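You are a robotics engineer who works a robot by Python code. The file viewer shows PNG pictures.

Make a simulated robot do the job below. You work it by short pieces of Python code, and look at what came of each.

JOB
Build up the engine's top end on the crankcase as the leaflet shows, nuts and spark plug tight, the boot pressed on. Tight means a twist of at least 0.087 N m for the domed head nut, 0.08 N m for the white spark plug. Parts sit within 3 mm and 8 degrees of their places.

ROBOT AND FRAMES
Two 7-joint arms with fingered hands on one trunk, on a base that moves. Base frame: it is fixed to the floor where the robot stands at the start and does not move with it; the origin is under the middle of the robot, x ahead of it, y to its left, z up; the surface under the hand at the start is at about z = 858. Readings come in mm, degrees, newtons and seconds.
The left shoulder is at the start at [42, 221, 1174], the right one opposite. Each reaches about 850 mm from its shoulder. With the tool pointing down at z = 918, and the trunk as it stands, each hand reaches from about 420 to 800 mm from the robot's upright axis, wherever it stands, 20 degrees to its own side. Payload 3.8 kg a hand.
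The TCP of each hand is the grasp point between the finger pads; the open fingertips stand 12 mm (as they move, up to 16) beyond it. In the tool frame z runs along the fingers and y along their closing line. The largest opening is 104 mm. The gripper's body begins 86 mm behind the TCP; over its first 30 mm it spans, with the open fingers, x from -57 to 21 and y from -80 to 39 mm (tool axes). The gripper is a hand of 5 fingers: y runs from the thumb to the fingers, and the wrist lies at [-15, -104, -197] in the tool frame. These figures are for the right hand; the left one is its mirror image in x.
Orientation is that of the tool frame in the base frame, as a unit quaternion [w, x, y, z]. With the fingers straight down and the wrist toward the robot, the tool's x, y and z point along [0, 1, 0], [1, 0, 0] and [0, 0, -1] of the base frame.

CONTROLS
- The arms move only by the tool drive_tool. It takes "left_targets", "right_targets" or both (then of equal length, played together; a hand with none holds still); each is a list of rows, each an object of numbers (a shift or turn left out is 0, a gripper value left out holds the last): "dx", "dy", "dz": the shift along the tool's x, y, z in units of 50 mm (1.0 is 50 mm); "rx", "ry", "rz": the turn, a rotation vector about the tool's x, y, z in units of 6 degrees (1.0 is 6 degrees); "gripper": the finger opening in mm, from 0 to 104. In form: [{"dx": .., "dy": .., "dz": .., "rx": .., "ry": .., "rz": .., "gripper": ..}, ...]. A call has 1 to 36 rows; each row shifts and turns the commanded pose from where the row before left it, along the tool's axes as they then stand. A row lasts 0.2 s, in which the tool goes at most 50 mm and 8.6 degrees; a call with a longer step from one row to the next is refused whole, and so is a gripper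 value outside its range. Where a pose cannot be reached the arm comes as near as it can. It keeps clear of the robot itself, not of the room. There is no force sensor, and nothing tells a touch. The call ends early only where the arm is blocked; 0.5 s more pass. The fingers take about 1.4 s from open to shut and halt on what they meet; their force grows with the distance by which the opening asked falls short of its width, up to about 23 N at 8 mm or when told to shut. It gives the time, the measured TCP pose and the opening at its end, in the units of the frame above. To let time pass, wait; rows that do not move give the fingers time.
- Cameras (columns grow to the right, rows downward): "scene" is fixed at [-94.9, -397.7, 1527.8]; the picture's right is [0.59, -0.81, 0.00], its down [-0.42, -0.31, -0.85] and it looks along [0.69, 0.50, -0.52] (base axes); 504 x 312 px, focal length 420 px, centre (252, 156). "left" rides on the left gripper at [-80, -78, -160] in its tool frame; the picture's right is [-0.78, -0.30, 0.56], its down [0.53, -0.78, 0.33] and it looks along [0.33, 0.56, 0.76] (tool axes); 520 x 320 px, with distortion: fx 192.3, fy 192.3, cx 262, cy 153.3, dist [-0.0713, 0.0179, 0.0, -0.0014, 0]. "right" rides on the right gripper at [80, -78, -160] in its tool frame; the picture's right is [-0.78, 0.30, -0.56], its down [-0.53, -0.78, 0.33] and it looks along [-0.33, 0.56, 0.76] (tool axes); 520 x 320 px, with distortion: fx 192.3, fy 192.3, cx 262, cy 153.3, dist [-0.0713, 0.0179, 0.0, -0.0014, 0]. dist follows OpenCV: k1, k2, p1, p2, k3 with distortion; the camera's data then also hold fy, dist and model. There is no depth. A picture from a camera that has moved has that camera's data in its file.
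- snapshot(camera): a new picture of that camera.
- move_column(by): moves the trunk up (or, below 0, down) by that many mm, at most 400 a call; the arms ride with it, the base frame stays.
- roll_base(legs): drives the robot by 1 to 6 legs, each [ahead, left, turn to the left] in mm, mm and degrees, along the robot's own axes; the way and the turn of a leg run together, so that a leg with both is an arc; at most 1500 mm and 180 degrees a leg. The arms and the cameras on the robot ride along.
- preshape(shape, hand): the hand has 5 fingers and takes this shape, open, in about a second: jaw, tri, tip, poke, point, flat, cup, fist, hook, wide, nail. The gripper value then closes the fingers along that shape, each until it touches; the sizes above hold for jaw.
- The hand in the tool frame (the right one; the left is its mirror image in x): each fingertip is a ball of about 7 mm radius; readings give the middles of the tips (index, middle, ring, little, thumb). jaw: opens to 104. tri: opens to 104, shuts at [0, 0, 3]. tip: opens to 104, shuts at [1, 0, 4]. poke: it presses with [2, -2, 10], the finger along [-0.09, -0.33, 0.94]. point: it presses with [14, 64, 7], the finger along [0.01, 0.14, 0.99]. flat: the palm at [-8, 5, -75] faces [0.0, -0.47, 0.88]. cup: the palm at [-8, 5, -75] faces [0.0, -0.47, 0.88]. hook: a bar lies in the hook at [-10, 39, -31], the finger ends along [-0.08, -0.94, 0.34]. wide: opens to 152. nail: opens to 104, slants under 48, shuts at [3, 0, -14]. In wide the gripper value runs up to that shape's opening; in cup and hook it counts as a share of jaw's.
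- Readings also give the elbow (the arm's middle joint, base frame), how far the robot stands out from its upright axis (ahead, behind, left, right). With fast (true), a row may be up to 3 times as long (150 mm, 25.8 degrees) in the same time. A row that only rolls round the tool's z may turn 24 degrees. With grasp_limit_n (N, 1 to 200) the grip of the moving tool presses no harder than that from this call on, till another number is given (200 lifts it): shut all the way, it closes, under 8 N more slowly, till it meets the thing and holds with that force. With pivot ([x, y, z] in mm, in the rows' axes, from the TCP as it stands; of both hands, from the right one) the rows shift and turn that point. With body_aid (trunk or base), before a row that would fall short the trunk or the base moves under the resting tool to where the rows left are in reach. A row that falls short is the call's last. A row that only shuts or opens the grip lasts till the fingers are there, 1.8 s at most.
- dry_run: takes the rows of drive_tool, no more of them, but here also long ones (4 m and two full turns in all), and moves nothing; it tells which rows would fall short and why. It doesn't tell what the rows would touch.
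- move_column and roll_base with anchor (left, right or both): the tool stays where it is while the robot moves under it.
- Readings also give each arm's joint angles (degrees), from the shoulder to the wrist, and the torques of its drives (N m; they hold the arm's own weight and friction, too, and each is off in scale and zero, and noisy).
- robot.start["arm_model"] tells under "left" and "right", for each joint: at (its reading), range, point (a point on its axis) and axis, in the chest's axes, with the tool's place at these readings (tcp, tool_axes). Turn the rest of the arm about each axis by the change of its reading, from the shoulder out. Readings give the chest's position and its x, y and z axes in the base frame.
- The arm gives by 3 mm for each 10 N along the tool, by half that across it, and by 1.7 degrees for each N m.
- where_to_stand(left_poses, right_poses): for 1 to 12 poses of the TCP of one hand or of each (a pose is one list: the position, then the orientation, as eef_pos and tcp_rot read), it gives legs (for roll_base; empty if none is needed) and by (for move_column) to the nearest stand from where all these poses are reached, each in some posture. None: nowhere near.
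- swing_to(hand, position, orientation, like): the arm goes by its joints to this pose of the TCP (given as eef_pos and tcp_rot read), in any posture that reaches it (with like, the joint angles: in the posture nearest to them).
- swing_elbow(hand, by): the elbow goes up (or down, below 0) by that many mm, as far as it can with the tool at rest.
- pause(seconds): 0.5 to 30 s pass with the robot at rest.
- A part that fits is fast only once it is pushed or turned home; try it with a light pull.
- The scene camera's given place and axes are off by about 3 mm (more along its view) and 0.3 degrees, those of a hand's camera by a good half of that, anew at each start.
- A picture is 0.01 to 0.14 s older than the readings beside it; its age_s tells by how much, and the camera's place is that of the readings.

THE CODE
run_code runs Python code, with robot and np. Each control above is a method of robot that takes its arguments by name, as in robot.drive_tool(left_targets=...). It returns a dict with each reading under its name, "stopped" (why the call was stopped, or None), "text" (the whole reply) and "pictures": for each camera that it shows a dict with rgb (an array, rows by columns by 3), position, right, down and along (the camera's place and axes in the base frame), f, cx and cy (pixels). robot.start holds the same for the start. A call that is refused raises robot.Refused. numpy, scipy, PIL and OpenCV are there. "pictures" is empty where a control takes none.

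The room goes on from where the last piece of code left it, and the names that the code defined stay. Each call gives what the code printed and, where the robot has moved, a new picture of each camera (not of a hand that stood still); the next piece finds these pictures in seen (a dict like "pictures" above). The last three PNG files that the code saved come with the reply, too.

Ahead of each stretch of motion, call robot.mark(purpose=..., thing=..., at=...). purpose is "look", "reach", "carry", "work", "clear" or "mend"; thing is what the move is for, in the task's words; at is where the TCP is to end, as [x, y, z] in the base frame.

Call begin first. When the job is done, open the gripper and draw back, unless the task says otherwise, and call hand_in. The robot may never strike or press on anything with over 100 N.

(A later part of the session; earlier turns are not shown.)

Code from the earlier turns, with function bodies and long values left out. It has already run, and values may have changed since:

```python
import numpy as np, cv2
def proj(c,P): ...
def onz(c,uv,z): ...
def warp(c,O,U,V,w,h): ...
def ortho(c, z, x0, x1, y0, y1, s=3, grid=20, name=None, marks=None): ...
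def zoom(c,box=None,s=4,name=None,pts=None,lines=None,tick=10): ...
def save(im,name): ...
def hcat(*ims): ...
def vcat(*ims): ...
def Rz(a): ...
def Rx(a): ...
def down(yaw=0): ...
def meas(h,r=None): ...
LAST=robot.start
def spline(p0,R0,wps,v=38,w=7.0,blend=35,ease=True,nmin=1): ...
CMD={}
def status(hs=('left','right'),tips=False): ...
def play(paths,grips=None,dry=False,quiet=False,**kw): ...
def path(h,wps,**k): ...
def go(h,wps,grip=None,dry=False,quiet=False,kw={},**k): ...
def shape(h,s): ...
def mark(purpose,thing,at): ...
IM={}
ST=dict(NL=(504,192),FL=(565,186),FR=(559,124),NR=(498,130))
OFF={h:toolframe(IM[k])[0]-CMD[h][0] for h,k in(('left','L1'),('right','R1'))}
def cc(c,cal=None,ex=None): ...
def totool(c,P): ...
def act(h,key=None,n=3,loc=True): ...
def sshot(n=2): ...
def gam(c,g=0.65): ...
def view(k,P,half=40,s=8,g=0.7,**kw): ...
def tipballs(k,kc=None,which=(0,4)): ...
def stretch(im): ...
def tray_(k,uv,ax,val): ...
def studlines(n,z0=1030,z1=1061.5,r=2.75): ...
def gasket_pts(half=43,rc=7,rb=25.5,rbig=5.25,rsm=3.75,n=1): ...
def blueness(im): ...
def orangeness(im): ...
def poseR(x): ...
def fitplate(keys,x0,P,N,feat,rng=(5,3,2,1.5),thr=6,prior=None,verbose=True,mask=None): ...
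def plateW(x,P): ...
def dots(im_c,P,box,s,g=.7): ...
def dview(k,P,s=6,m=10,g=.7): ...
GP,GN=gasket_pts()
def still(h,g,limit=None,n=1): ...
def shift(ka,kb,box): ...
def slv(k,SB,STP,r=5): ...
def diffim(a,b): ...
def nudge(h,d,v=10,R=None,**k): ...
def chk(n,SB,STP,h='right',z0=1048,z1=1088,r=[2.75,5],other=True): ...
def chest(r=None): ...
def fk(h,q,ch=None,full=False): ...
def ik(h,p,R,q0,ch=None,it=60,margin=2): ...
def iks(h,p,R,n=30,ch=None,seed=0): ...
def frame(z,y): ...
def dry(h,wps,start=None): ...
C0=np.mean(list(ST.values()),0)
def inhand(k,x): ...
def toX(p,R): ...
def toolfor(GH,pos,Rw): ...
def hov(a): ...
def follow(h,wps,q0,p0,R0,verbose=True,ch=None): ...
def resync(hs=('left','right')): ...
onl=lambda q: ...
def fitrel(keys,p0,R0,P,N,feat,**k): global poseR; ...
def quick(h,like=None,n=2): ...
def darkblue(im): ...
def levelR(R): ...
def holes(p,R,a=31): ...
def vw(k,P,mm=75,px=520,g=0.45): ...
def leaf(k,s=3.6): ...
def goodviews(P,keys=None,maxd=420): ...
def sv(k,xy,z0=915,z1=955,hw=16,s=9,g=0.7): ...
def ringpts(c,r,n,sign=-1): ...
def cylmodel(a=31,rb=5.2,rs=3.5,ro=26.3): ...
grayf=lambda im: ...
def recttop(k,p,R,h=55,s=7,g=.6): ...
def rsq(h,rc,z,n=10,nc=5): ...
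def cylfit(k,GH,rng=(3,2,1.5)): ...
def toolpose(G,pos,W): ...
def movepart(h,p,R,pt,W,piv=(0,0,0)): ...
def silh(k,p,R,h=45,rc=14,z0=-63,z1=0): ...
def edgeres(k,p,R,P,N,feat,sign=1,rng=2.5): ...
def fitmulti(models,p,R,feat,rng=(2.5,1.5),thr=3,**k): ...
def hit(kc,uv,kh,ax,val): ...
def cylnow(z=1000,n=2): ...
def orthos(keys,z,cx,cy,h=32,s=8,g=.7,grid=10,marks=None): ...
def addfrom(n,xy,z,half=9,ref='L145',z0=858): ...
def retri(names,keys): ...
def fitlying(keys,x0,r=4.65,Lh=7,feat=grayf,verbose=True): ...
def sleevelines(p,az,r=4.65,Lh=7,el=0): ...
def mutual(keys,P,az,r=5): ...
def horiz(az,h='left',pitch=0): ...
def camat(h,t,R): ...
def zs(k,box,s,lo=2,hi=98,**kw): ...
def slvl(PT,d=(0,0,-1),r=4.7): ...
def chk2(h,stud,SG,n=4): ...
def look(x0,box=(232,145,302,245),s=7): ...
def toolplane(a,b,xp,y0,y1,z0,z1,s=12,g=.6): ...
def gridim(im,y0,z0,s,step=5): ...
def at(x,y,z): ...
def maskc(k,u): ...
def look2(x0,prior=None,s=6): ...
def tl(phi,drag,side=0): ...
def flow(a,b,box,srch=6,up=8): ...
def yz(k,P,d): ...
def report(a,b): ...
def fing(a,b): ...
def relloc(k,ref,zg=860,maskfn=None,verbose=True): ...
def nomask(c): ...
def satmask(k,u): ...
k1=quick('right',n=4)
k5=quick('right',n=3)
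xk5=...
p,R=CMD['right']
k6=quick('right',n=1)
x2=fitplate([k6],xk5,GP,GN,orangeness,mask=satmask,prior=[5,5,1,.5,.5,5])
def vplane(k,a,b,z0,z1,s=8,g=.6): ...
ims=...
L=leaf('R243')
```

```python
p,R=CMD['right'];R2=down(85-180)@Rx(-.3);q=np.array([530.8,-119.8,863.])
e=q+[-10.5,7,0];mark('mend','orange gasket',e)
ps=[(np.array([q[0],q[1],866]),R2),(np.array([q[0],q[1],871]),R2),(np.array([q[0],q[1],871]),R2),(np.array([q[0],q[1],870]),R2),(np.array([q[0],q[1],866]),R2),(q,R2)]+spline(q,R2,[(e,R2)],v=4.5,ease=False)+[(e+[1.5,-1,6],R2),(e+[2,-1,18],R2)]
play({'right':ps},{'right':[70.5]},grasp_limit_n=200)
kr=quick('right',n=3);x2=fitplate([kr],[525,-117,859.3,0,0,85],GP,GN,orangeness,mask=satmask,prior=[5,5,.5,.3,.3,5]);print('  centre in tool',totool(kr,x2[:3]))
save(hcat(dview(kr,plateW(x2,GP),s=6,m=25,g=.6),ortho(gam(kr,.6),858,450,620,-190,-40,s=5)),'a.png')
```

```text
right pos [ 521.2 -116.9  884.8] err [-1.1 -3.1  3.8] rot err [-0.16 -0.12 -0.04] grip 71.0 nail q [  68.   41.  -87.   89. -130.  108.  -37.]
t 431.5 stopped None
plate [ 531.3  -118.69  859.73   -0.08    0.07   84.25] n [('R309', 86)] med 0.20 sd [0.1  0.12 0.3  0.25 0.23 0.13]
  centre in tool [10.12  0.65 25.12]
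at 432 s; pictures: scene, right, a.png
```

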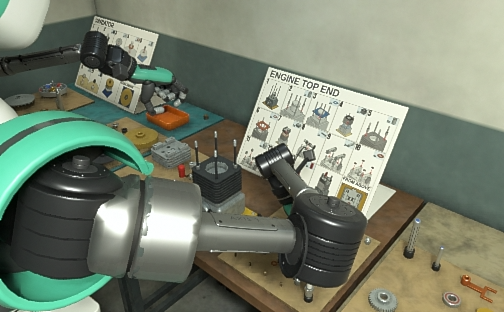

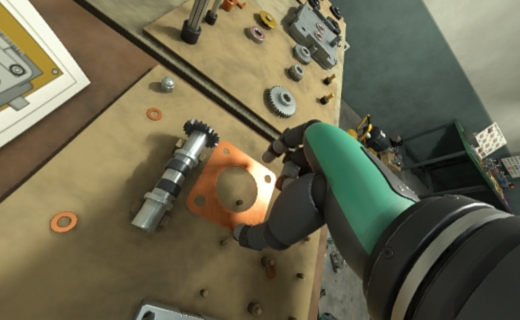

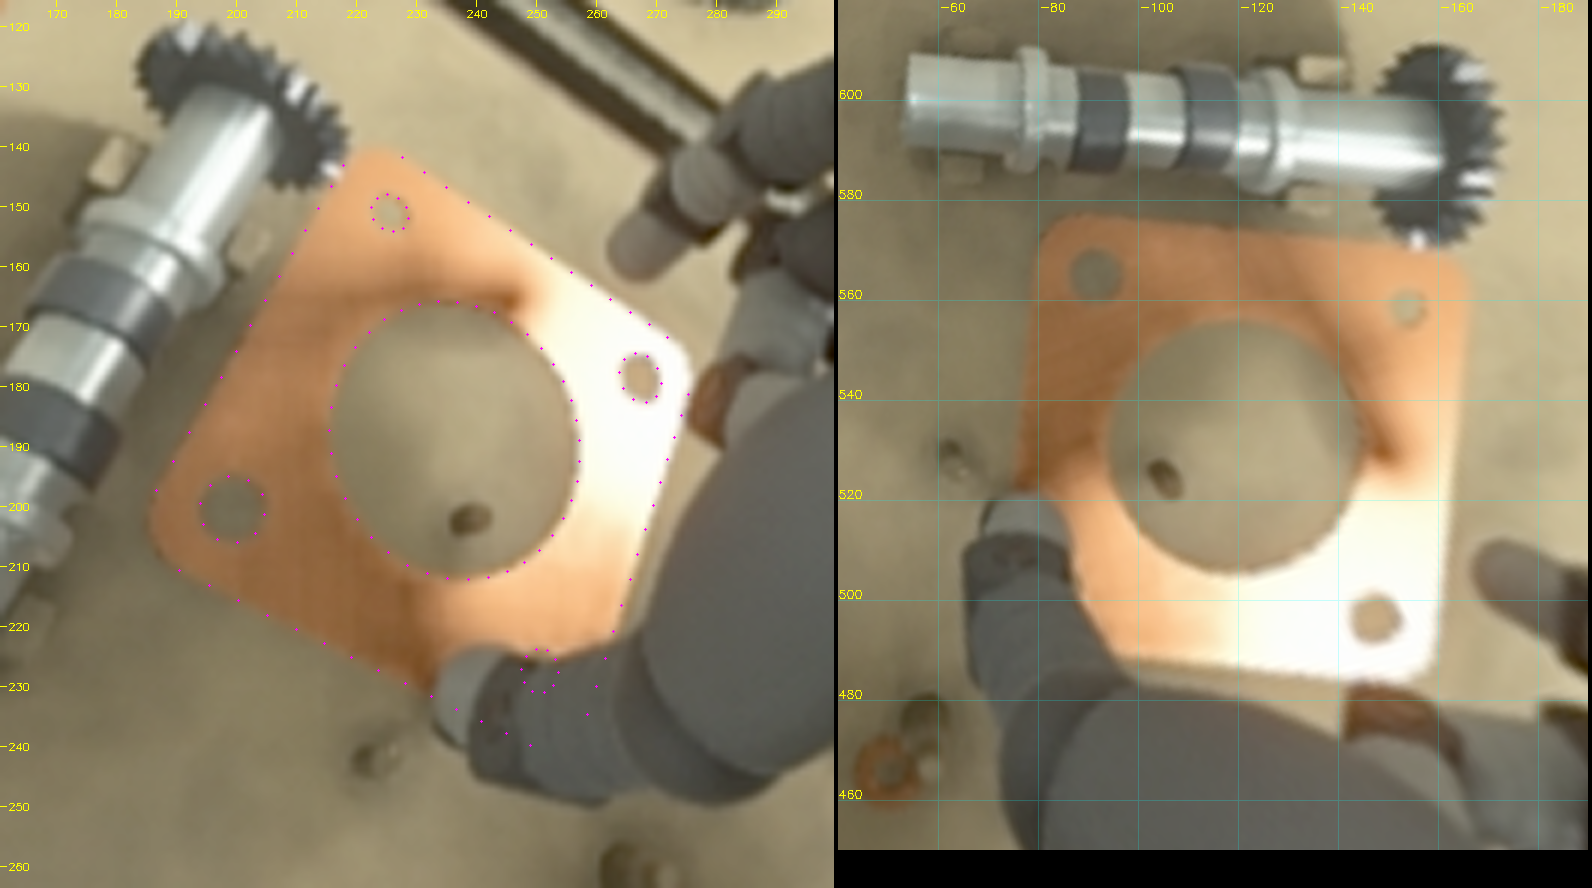

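```python
import datetime, inspect
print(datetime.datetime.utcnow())
status()
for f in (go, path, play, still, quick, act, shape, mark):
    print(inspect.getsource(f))
```

```text
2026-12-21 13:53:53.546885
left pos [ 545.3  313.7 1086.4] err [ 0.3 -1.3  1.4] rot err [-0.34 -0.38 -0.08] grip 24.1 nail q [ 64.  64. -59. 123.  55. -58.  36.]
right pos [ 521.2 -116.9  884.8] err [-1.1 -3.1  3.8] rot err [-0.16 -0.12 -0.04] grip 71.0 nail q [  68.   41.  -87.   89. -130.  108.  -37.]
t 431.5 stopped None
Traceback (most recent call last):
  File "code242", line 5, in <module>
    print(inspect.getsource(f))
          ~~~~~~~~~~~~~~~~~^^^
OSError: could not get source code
at 432 s; pictures: none, as the robot has not moved
```

```python
import inspect
print(list(IM.keys())[-10:])
r=robot.snapshot(camera='scene'); 
from PIL import Image
Image.fromarray(r['pictures']['scene']['rgb']).resize((1512,936),Image.LANCZOS).save('scene.png')
r=robot.snapshot(camera='right'); 
Image.fromarray(r['pictures']['right']['rgb']).resize((1560,960),Image.LANCZOS).save('right.png')
```

```text
['R300', 'R301', 'R302', 'R303', 'R304', 'R305', 'R306', 'R307', 'R308', 'R309']
at 432 s; pictures: scene.png, right.png
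```

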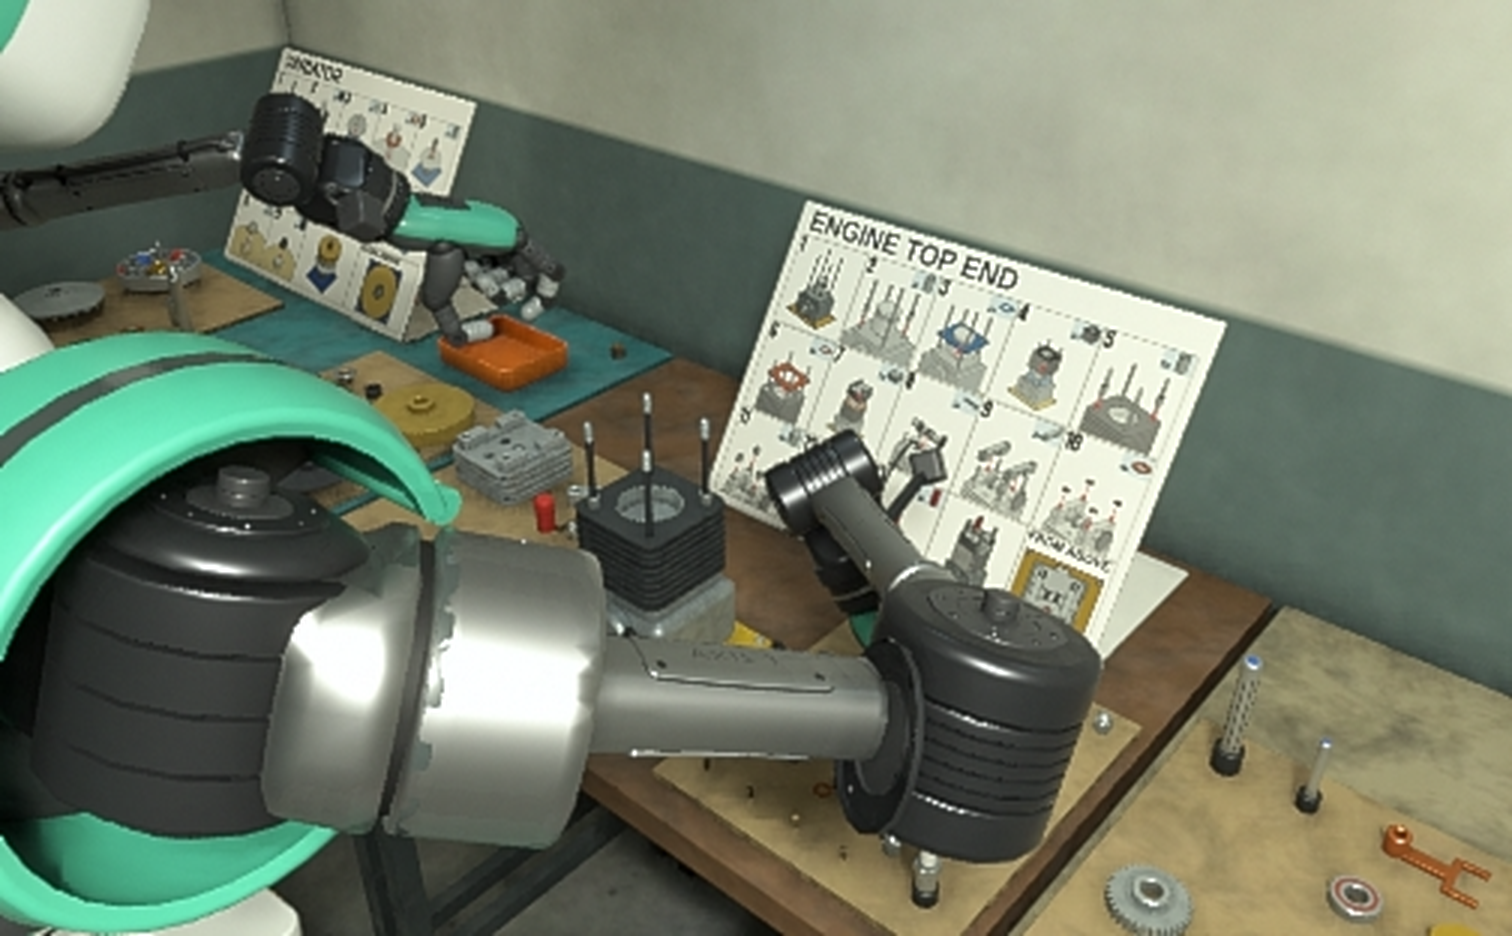

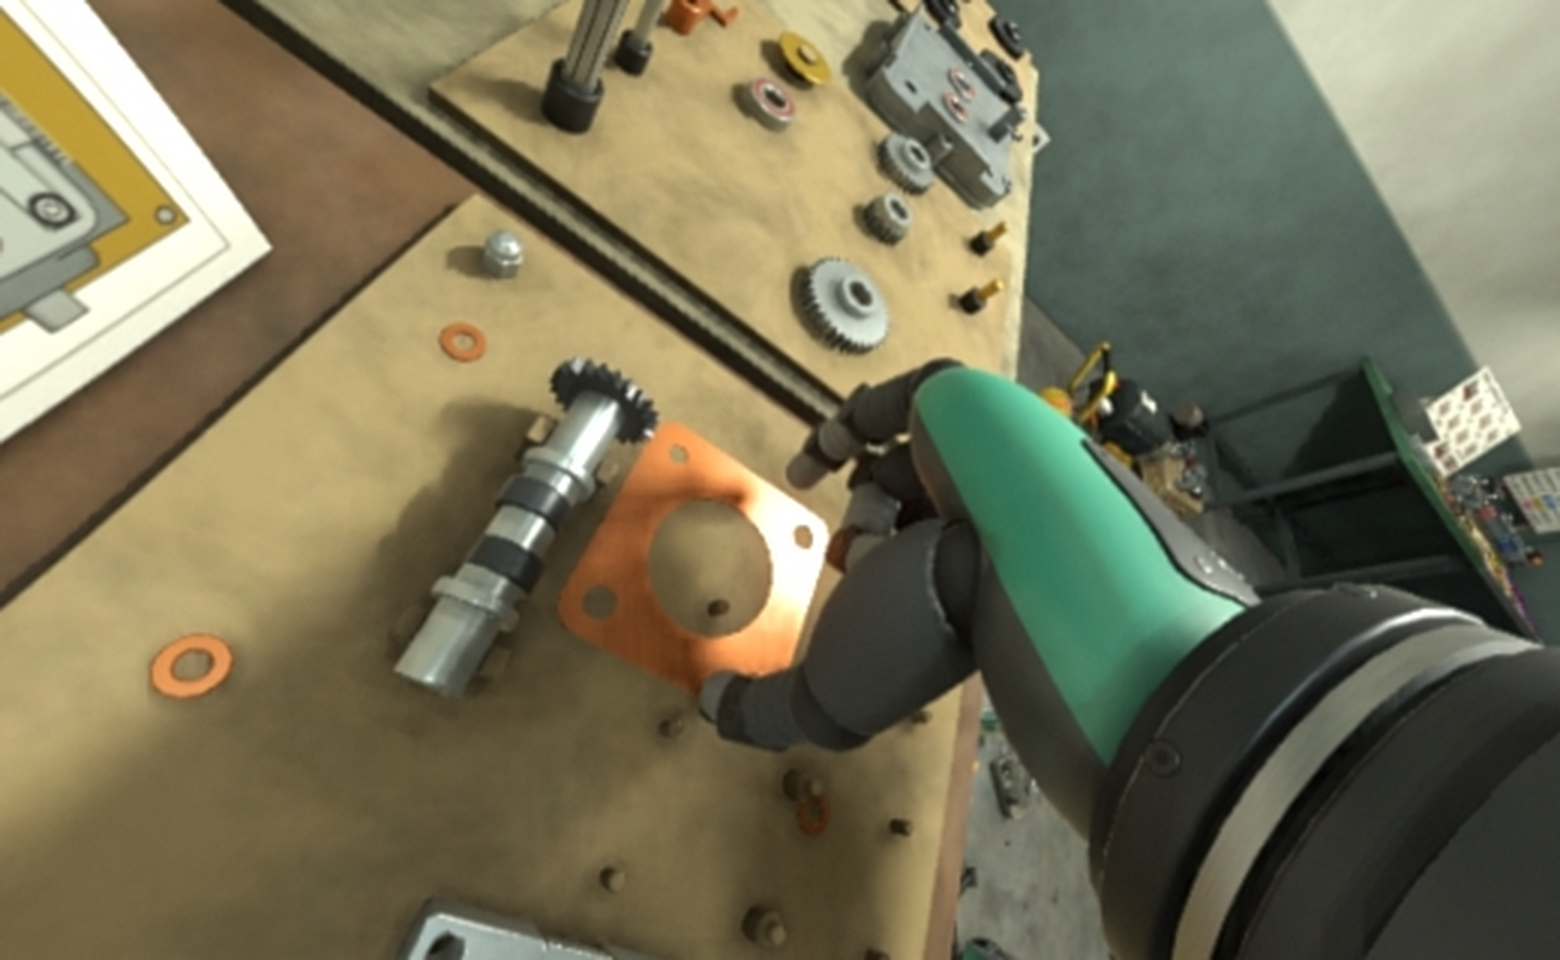

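```python
a=view('R277',(541,0.5,866),half=60,s=8); b=view('R281',(541,0.5,866),half=60,s=8)
save(hcat([a,b]),'a.png')
save(ortho(gam('R309',0.7),857.5,420,660,-230,30,s=4,grid=20),'b.png')
print(x2, CMD['right'][0], OFF['right'])
```

```text
Traceback (most recent call last):
  File "code244", line 2, in <module>
    save(hcat([a,b]),'a.png')
         ~~~~^^^^^^^
AttributeError: 'list' object has no attribute 'shape'
at 432 s; pictures: none, as the robot has not moved
```

```python
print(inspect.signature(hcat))
save(hcat(a,b),'a.png')
save(ortho(gam('R309',0.7),857.5,420,660,-230,30,s=4,grid=20),'b.png')
print(x2, CMD['right'][0], OFF['right'])
```

```text
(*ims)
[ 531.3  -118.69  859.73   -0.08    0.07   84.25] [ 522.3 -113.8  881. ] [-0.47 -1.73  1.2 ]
at 432 s; pictures: a.png, b.png
```

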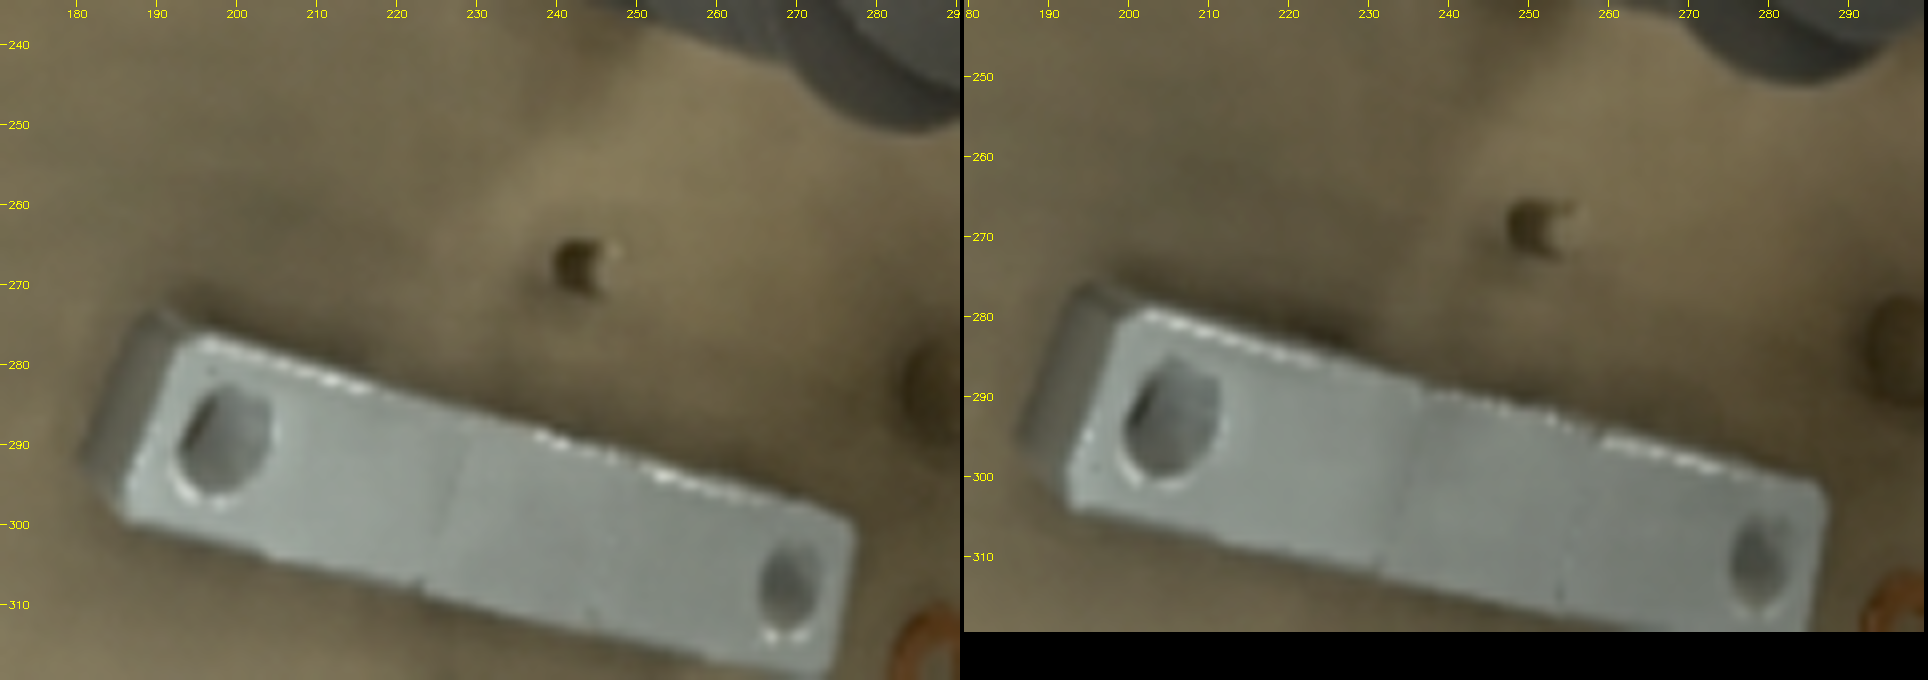

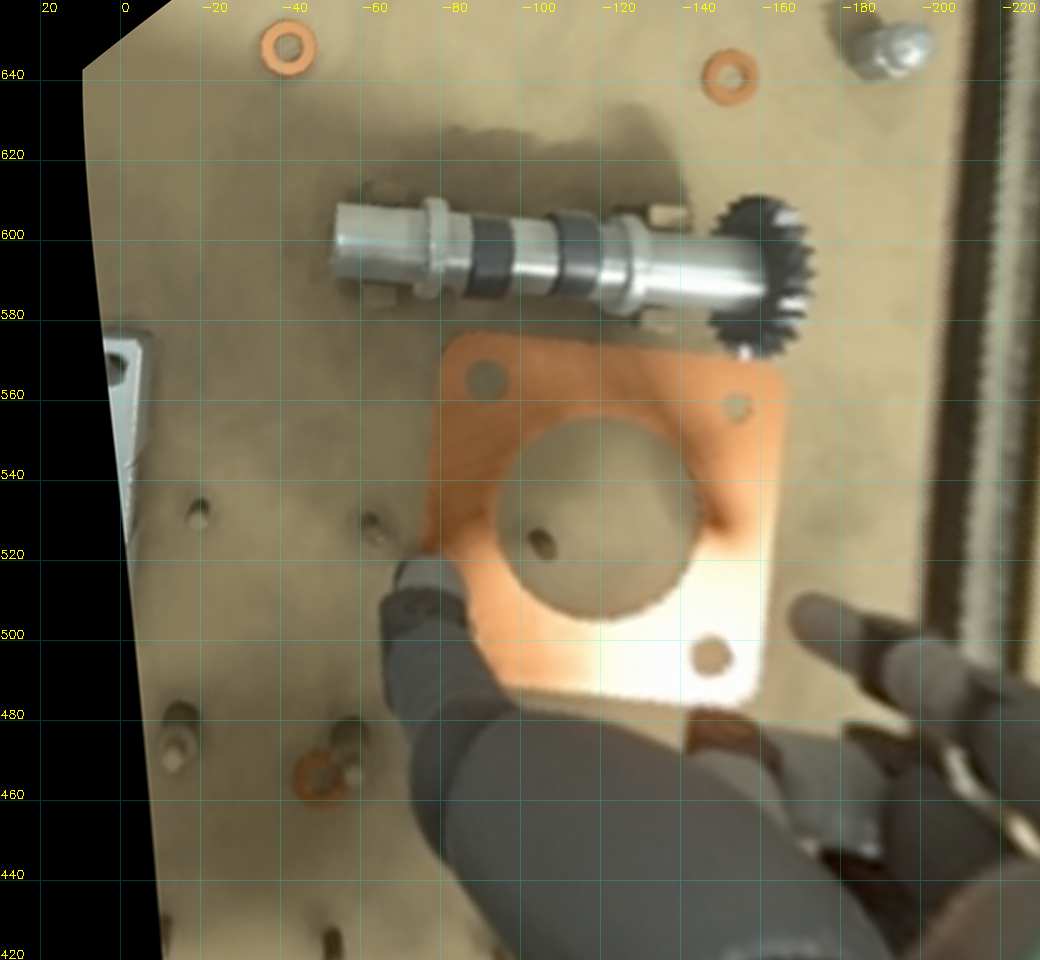

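```python
for k,uv in (('R277',[(198.8,289.7),(269,307.9)]),('R281',[(205.7,293),(278.9,310.8)])):
    P=[onz(cc(k),u,871.5) for u in uv]; d=P[0]-P[1]
    print(k,np.round(P,1),np.linalg.norm(d).round(1),np.degrees(np.arctan2(d[1],d[0])).round(1))
print(np.round(down(-95),3))
save(ortho(gam('R277',0.7),871.5,490,600,-30,30,s=9,grid=10),'a.png')
print({k:v for k,v in LAST.items() if k not in('pictures','text')} if isinstance(LAST,dict) else type(LAST))
```

```text
R277 [[569.8  -0.7 871.5]
 [507.9   4.3 871.5]] 62.1 -4.6
R281 [[570.8  -2.8 871.5]
 [508.5   2.6 871.5]] 62.5 -5.0
[[ 1.   -0.09  0.  ]
 [-0.09 -1.    0.  ]
 [ 0.    0.   -1.  ]]
{'stopped': None, 'time_s': 431.5, 'left_eef_pos': [545.3, 313.7, 1086.4], 'left_tcp_rot': [0.092, 0.834, 0.541, 0.058], 'left_gripper_width': 24.1, 'left_shape': 'nail', 'left_fingertips': [[-1.6, 19.4, -13.1], [8.2, -4.0, -46.7], [24.2, -6.6, -54.9], [37.2, -9.3, -62.8], [-1.8, -19.6, -14.4]], 'left_joint angles': [64.3, 63.9, -59.2, 122.6, 55.4, -58.5, 36.1], 'left_joint torques': [10.17, 3.63, 7.79, 1.94, -0.55, 0.78, 0.1], 'left_elbow': [208.4, 633.7, 1198.8], 'right_eef_pos': [521.2, -116.9, 884.8], 'right_tcp_rot': [0.004, 0.999, -0.044, 0.001], 'right_gripper_width': 71.0, 'right_shape': 'nail', 'right_fingertips': [[-0.5, 42.1, 3.2], [-9.0, -4.3, -46.3], [-25.0, -7.3, -54.8], [-36.8, -8.6, -60.9], [-0.3, -42.6, 2.0]], 'right_joint angles': [68.5, 41.4, -86.8, 88.9, -130.0, 107.6, -37.0], 'right_joint torques': [13.99, 1.54, 7.32, 1.58, -0.43, 0.75, -0.03], 'right_elbow': [285.9, -230.9, 1158.5], "right joints allow a turn about the tool's z of": [230.0, -120.0], 'trunk travel left (down, up)': [-330.0, 126.0], 'robot x, y, heading': [47.3, 161.6, -0.1], 'stands out': [549.0, 365.0, 546.0, 461.0], 'chest position': [28.3, 163.3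, 1260.2], 'chest axes': [[0.9991, -0.0024, -0.0434], [0.0024, 1.0, -0.0001], [0.0434, 0.0, 0.9991]]}
at 432 s; pictures: a.png
```

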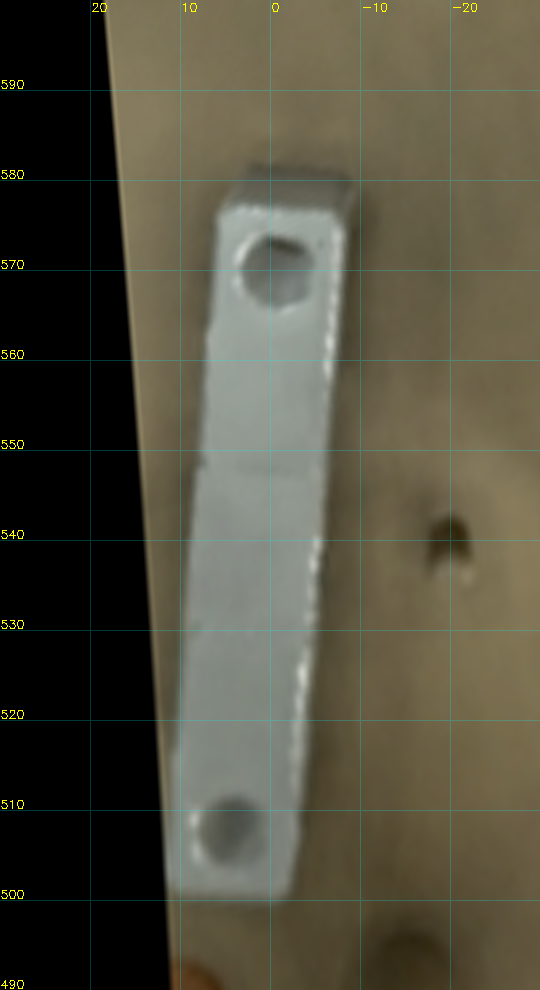

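```python
ub=np.array([np.cos(np.radians(-4.8)),np.sin(np.radians(-4.8)),0]); BAR1=np.array([539.3,0.9,864.5])
Rb=down(-94.8)@Rx(-3)
gp=BAR1+20.5*ub
mark('mend','cap bar (to raise the edge of the orange gasket)',[gp[0],gp[1],871])
shape('right','tri')
go('right',[((545,-60,905),None),((gp[0]+0.7,gp[1]+1.5,888),Rb)],grip=34)
k=quick('right'); print(k)
status(); print(LAST['right_fingertips'])
def barlines(c,yaw,W=None,L=76,w=14,h=14):
    W=Rz(yaw) if W is None else W
    out=[]
    for z in (-h/2,h/2):
        out.append(np.array([c+W@np.array([x,y,z]) for x,y in ((L/2,w/2),(L/2,-w/2),(-L/2,-w/2),(-L/2,w/2),(L/2,w/2))]))
    for x in (-31,31):
        out.append(np.array([c+W@np.array([x+3.6*np.cos(a),3.6*np.sin(a),h/2]) for a in np.linspace(0,2*np.pi,25)]))
    return out
save(view(k,gp,half=60,s=8,lines=barlines(BAR1,-4.8)),'a.png')
```

```text
right pos [ 521.3 -116.8  884.5] err [-1.  -3.   3.5] rot err [-0.16 -0.01 -0.04] grip 96.4 tri q [  68.   41.  -87.   89. -130.  108.  -37.]
   tips [[8.1, 55.3, 4.4], [-9.6, 51.9, 4.1], [-25.0, -7.3, -54.8], [-36.8, -8.6, -60.9], [-0.1, -58.9, 2.0]]
t 432.4 stopped None
STOPPED stopped in row 5 (right hand): the arm was blocked; the commanded pose is now the measured one
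time_s: 434.2
left_eef_pos: [545.3, 313.3, 1086.0]
left_tcp_rot: [0.092, 0.834, 0.541, 0.058]
left_gripper_width: 24.1
left_shape: nail
left_fingertips: [[-1.6, 19.4, -13.1], [8.2, -4.0, -46.7], [24.2, -6.6, -54.9], [37.2, -9.3, -62.8], [-1.8, -19.6, -14.4]]
left_joint angles: [64.2, 64.0, -59.2, 122.6, 55.4, -58.4, 36.1]
left_joint torques: [10.36, 3.95, 8.13, 1.9, -0.56, 0.85, 0.11]
left_elbow: [208.4, 633.7, 1198.8]
right_eef_pos: [553.4, -20.3, 893.5]
right_tcp_rot: [0.022, 0.999, -0.045, -0.001]
right_gripper_width: 34.5
right_shape: tri
right_fingertips: [[8.9, 22.7, 4.5], [-9.1, 25.0, 3
right pos [553.4 -20.3 893.5] err [ -7.03 -20.98   5.5 ] rot err [ 0.48 -0.04 -0.36] grip 34.5 tri q [  80.   21. -101.   73. -117.  106.  -31.]
t 434.2 stopped stopped in row 5 (right hand): the arm was blocked; the commanded pose is now the measured one
R310
left pos [ 545.3  313.3 1086. ] err [ 0.3 -1.7  1. ] rot err [-0.34 -0.38 -0.08] grip 24.1 nail q [ 64.  64. -59. 123.  55. -58.  36.]
right pos [553.4 -20.3 893.5] err [ -7.03 -20.98   5.5 ] rot err [ 0.48 -0.04 -0.36] grip 34.5 tri q [  80.   21. -101.   73. -117.  106.  -31.]
t 434.2 stopped stopped in row 5 (right hand): the arm was blocked; the commanded pose is now the measured one
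[[8.9, 22.7, 4.5], [-9.1, 25.0, 3.4], [-25.0, -7.3, -54.8], [-36.5, -8.7, -61.0], [-0.4, -24.5, 3.1]]
at 434 s; pictures: scene, right, a.png
```

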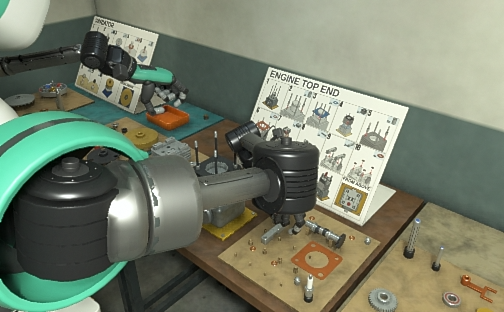

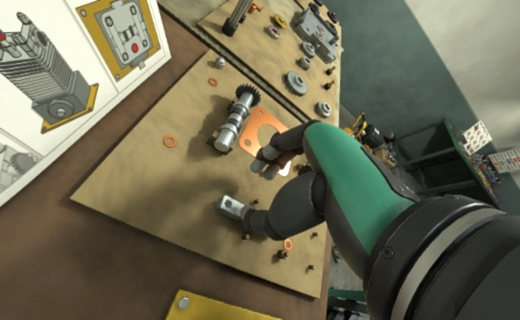

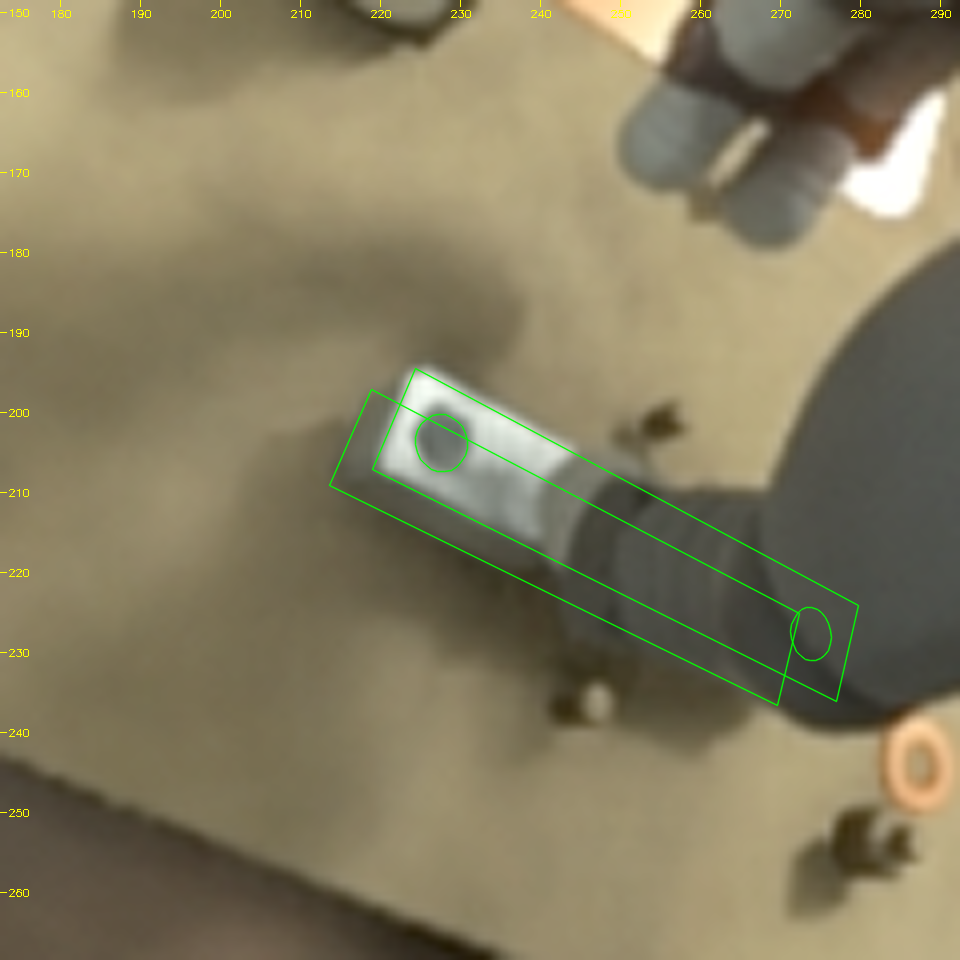

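```python
kl=quick('left'); print(kl)
save(zoom(gam(kl,0.7),(0,0,520,320),s=3),'a.png')
p,R=meas('right'); print(p+R@np.array([-15,-104,-197.]))
print(LAST['text'][:400])
```

```text
L311
[ 548.59   93.16 1085.73]
time_s: 434.2
left_eef_pos: [545.3, 313.3, 1086.0]
left_tcp_rot: [0.092, 0.834, 0.541, 0.058]
left_gripper_width: 24.1
left_shape: nail
left_fingertips: [[-1.6, 19.4, -13.1], [8.2, -4.0, -46.7], [24.2, -6.6, -54.9], [37.2, -9.3, -62.8], [-1.8, -19.6, -14.4]]
left_joint angles: [64.2, 64.0, -59.2, 122.6, 55.4, -58.4, 36.1]
left_joint torques: [10.36, 3.95, 8.13, 1.9, -0.56, 0.85, 0.11]
left_elbow:
at 434 s; pictures: a.png
```

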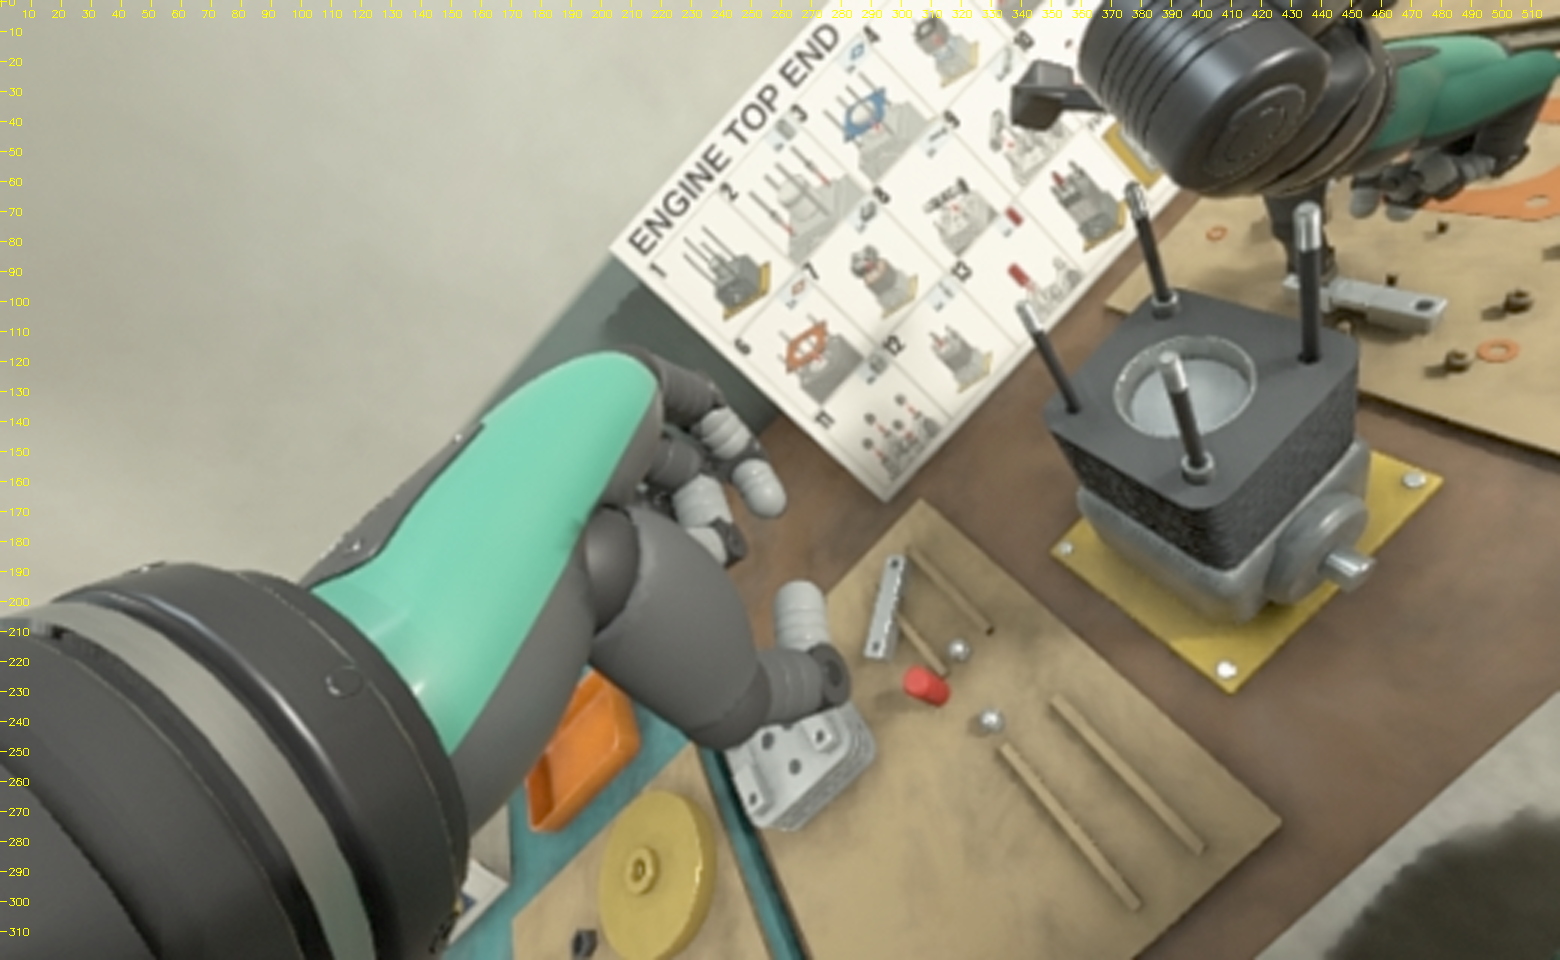

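```python
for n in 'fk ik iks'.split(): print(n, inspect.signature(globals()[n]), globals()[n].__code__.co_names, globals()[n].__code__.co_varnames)
am=robot.start['arm_model']['right']
import json
print(json.dumps(am)[:2500])
r=fk('right',np.array(LAST['right_joint angles'])); print(r)
```

```text
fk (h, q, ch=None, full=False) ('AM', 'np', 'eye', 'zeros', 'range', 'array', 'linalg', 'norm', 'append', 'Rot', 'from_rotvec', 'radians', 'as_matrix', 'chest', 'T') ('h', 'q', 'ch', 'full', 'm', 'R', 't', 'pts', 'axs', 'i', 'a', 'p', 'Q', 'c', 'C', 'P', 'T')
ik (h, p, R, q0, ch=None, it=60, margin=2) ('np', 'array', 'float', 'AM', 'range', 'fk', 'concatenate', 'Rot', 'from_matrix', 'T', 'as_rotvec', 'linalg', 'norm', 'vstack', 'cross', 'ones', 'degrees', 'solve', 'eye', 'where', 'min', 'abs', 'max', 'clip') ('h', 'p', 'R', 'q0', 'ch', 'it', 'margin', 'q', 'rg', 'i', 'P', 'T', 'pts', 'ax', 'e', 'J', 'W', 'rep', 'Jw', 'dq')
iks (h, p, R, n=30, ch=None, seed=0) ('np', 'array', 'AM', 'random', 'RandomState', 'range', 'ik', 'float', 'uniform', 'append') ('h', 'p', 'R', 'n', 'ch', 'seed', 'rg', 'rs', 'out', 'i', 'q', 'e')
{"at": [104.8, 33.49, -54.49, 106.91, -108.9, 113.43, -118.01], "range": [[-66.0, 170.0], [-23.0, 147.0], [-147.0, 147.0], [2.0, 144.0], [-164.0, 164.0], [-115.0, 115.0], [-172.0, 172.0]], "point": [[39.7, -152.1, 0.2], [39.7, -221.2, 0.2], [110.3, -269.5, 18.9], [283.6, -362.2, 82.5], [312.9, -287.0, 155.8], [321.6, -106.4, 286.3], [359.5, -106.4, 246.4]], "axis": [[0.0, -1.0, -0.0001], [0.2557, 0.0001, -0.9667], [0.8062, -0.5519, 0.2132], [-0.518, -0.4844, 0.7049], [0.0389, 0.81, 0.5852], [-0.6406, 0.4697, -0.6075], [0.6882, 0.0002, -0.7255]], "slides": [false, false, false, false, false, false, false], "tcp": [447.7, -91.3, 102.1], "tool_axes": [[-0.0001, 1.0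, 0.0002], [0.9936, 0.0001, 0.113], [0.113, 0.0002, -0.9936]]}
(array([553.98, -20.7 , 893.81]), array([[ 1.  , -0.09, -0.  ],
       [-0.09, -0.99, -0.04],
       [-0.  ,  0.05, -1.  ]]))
at 434 s; pictures: none, as the robot has not moved
```

```python
q=np.array(LAST['right_joint angles'])
P,T,pts,ax=fk('right',q,full=True)
print(np.round(pts,1)); print(np.round(ax,2))
p,R=meas('right')
print('tool frame',np.round((np.array(pts)-P)@T,1)[4:],np.round(np.array(ax)@T,2)[4:])
def ring(c,a,r,n=40):
    a=np.array(a,float); a/=np.linalg.norm(a); u=np.cross(a,[0.3,0.5,0.8]); u/=np.linalg.norm(u); v=np.cross(a,u)
    t=np.linspace(0,2*np.pi,n); return np.array(c)+r*(np.outer(np.cos(t),u)+np.outer(np.sin(t),v))
L=[np.array([pts[5]-60*ax[5],pts[5]+60*ax[5]]),np.array([pts[6]-40*ax[6],pts[6]+80*ax[6]])]
for s in (-40,0,40): L.append(ring(pts[5]+s*ax[5],ax[5],32))
a=zoom(gam(kl,0.6),(320,0,520,130),s=8,lines=L)
save(a,'a.png')
ks=sshot(); print(ks)
save(zoom(gam(ks,0.6),(180,100,340,260),s=6,lines=L),'b.png')
```

```text
[[  67.     8.8 1257.9]
 [  66.8  -60.3 1257.8]
 [ 146.4  -92.1 1240. ]
 [ 341.3 -139.4 1190.5]
 [ 423.5  -77.3 1154.8]
 [ 549.5   93.4 1086.2]
 [ 546.2   58.5 1043.8]]
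[[-0.   -1.   -0.  ]
 [-0.22  0.   -0.98]
 [ 0.91 -0.36 -0.2 ]
 [ 0.28  0.17  0.94]
 [ 0.56  0.77 -0.31]
 [-0.82  0.47 -0.33]
 [-0.06 -0.63 -0.77]]
tool frame [[-124.7   80.2 -257.6]
 [ -15.1 -104.5 -197.3]
 [ -15.1  -71.3 -153.3]] [[ 0.49 -0.83  0.27]
 [-0.86 -0.41  0.31]
 [-0.    0.6   0.8 ]]
S312
at 434 s; pictures: a.png, b.png
```

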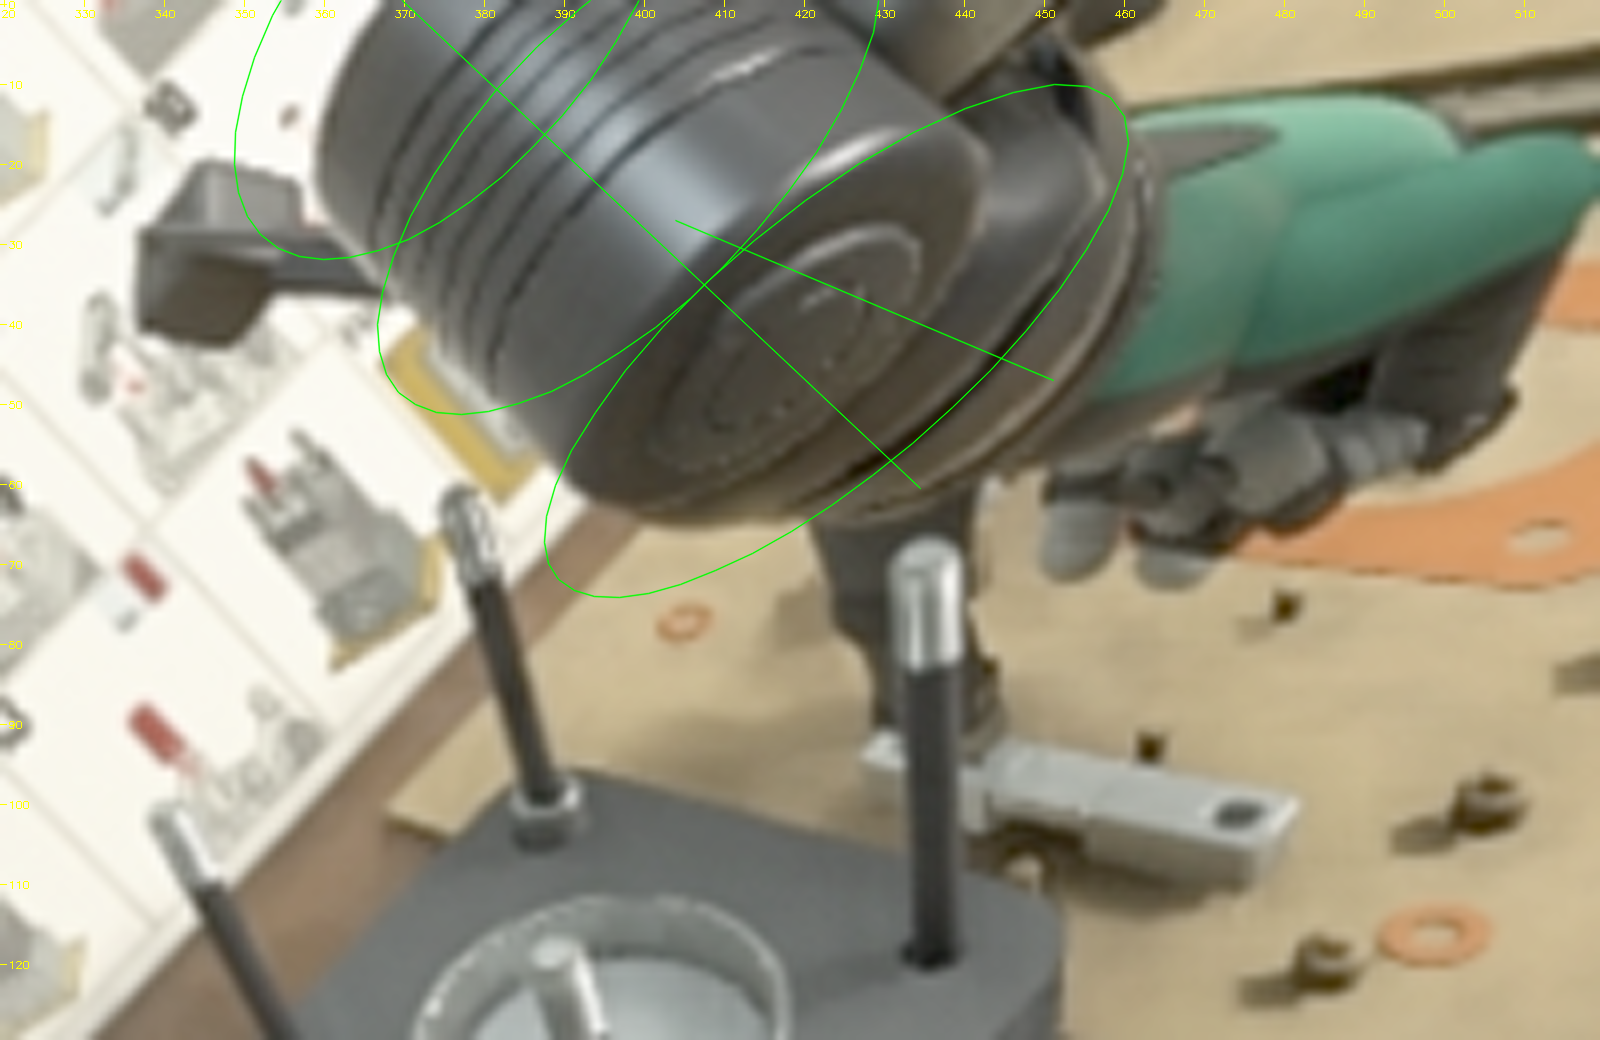

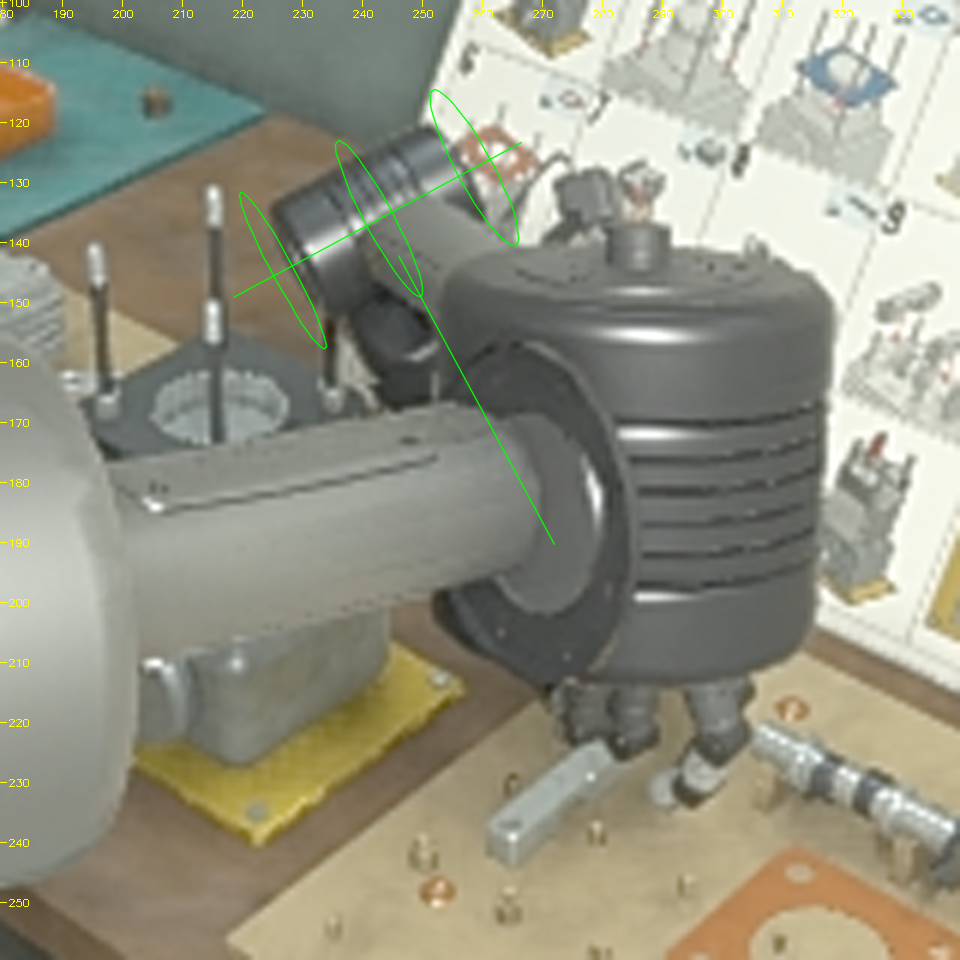

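```python
def segd(Q,a,b):
    d=b-a; t=np.clip((Q-a)@d/max(d@d,1e-9),0,1); return np.linalg.norm(Q-a-np.outer(t,d),axis=1)
def cyld(Q,c,a,r,hl):
    d=Q-c; s=d@a; rad=np.linalg.norm(d-np.outer(s,a),axis=1)
    e1=np.abs(s)-hl; e2=rad-r
    return np.where((e1<0)&(e2<0),np.maximum(e1,e2),np.hypot(np.maximum(e1,0),np.maximum(e2,0)))
def boxd(Ql,lo,hi):
    e=np.maximum(np.array(lo)-Ql,Ql-np.array(hi)); return np.where((e<0).all(1),e.max(1),np.linalg.norm(np.maximum(e,0),axis=1))
def boxpts(c,yaw,lx,ly,z0,z1,d=8):
    g=np.array([[x,y,z] for x in np.linspace(-lx/2,lx/2,int(lx/d)+2) for y in np.linspace(-ly/2,ly/2,int(ly/d)+2) for z in np.linspace(z0,z1,int((z1-z0)/d)+2)])
    m=(np.abs(g[:,0])>lx/2-1e-6)|(np.abs(g[:,1])>ly/2-1e-6)|(g[:,2]>z1-1e-6)
    return g[m]@Rz(yaw).T+np.array([c[0],c[1],0])
def colpts(xy,r,z0,z1):
    return np.array([[xy[0]+r*np.cos(a),xy[1]+r*np.sin(a),z] for a in np.arange(0,6.28,0.785) for z in np.linspace(z0,z1,int((z1-z0)/5)+2)])
STv=list(ST.values()) if isinstance(ST,dict) else list(ST)
OBS={'studs':np.vstack([colpts(s,2.75,990,1061.5) for s in STv]),
     'cyl':boxpts(C0,-4.8,90,90,850,990),
     'plug':colpts((428,-153),7,857,935),
     'cam':np.vstack([boxpts((598,-95),-4.8,26,100,857,895),boxpts((595,-146),-4.8,44,8,857,904)]),
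     'head':boxpts((644.5,439),-6,92,92,857,915),
     'boot':colpts((590,345),7,857,890)}
# leaflet: take its lean from a stored picture
k0='S312'
a0=np.array([742,268,850.]); a1=np.array([703,-150,850.])
for lean in (10,15,20,25):
    n=np.cross(a1-a0,[0,0,1]); n/=np.linalg.norm(n); n=n*np.sign(n[0]); up=np.cos(np.radians(lean))*np.array([0,0,1])+np.sin(np.radians(lean))*n
    print(lean,np.round(proj(cc(k0),np.array([a0+297*up,a1+297*up])),0))
def armclear(h,q,skip=()):
    P,T,pts,ax=fk(h,np.array(q,float),full=True); pts=np.array(pts); ax=np.array(ax); sx=1 if h=='right' else -1
    out=[]
    for nm,Q in OBS.items():
        if nm in skip: continue
        Ql=(Q-P)@T; Ql=Ql*np.array([sx,1,1])
        parts={'upper':segd(Q,pts[2],pts[3])-48,'elbow':cyld(Q,pts[3],ax[3],50,55),'fore1':segd(Q,pts[3],pts[4])-45,'fore':segd(Q,pts[4],pts[5])-24,
           'wrist':cyld(Q,pts[5],ax[5],28,33),'j7':cyld(Q,pts[6]+5*ax[6],ax[6],34,35),'body':boxd(Ql,(-57,-70,-129),(21,39,-86)),
           'camera':np.minimum(np.linalg.norm(Ql-np.array([84,-84,-168]),axis=1)-22,segd(Ql,np.array([-15,-71,-153.]),np.array([80,-84,-168.]))-8)}
        for pn,d in parts.items(): out.append((round(float(d.min()),1),pn,nm))
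    return sorted(out)
qn=np.array(LAST['right_joint angles']); print(armclear('right',qn)[:3])
print(ik('right',gp,Rb,qn))
```

```text
10 [[247.  65.]
 [392. 109.]]
15 [[253.  65.]
 [397. 108.]]
20 [[259.  65.]
 [401. 108.]]
25 [[264.  67.]
 [405. 108.]]
[(6.6, 'wrist', 'studs'), (13.8, 'fore', 'studs'), (18.1, 'j7', 'studs')]
(array([  76.93,   15.15, -101.84,   64.67, -118.44,  103.7 ,  -31.59]), np.float64(0.00010077171852228245))
at 434 s; pictures: none, as the robot has not moved
```

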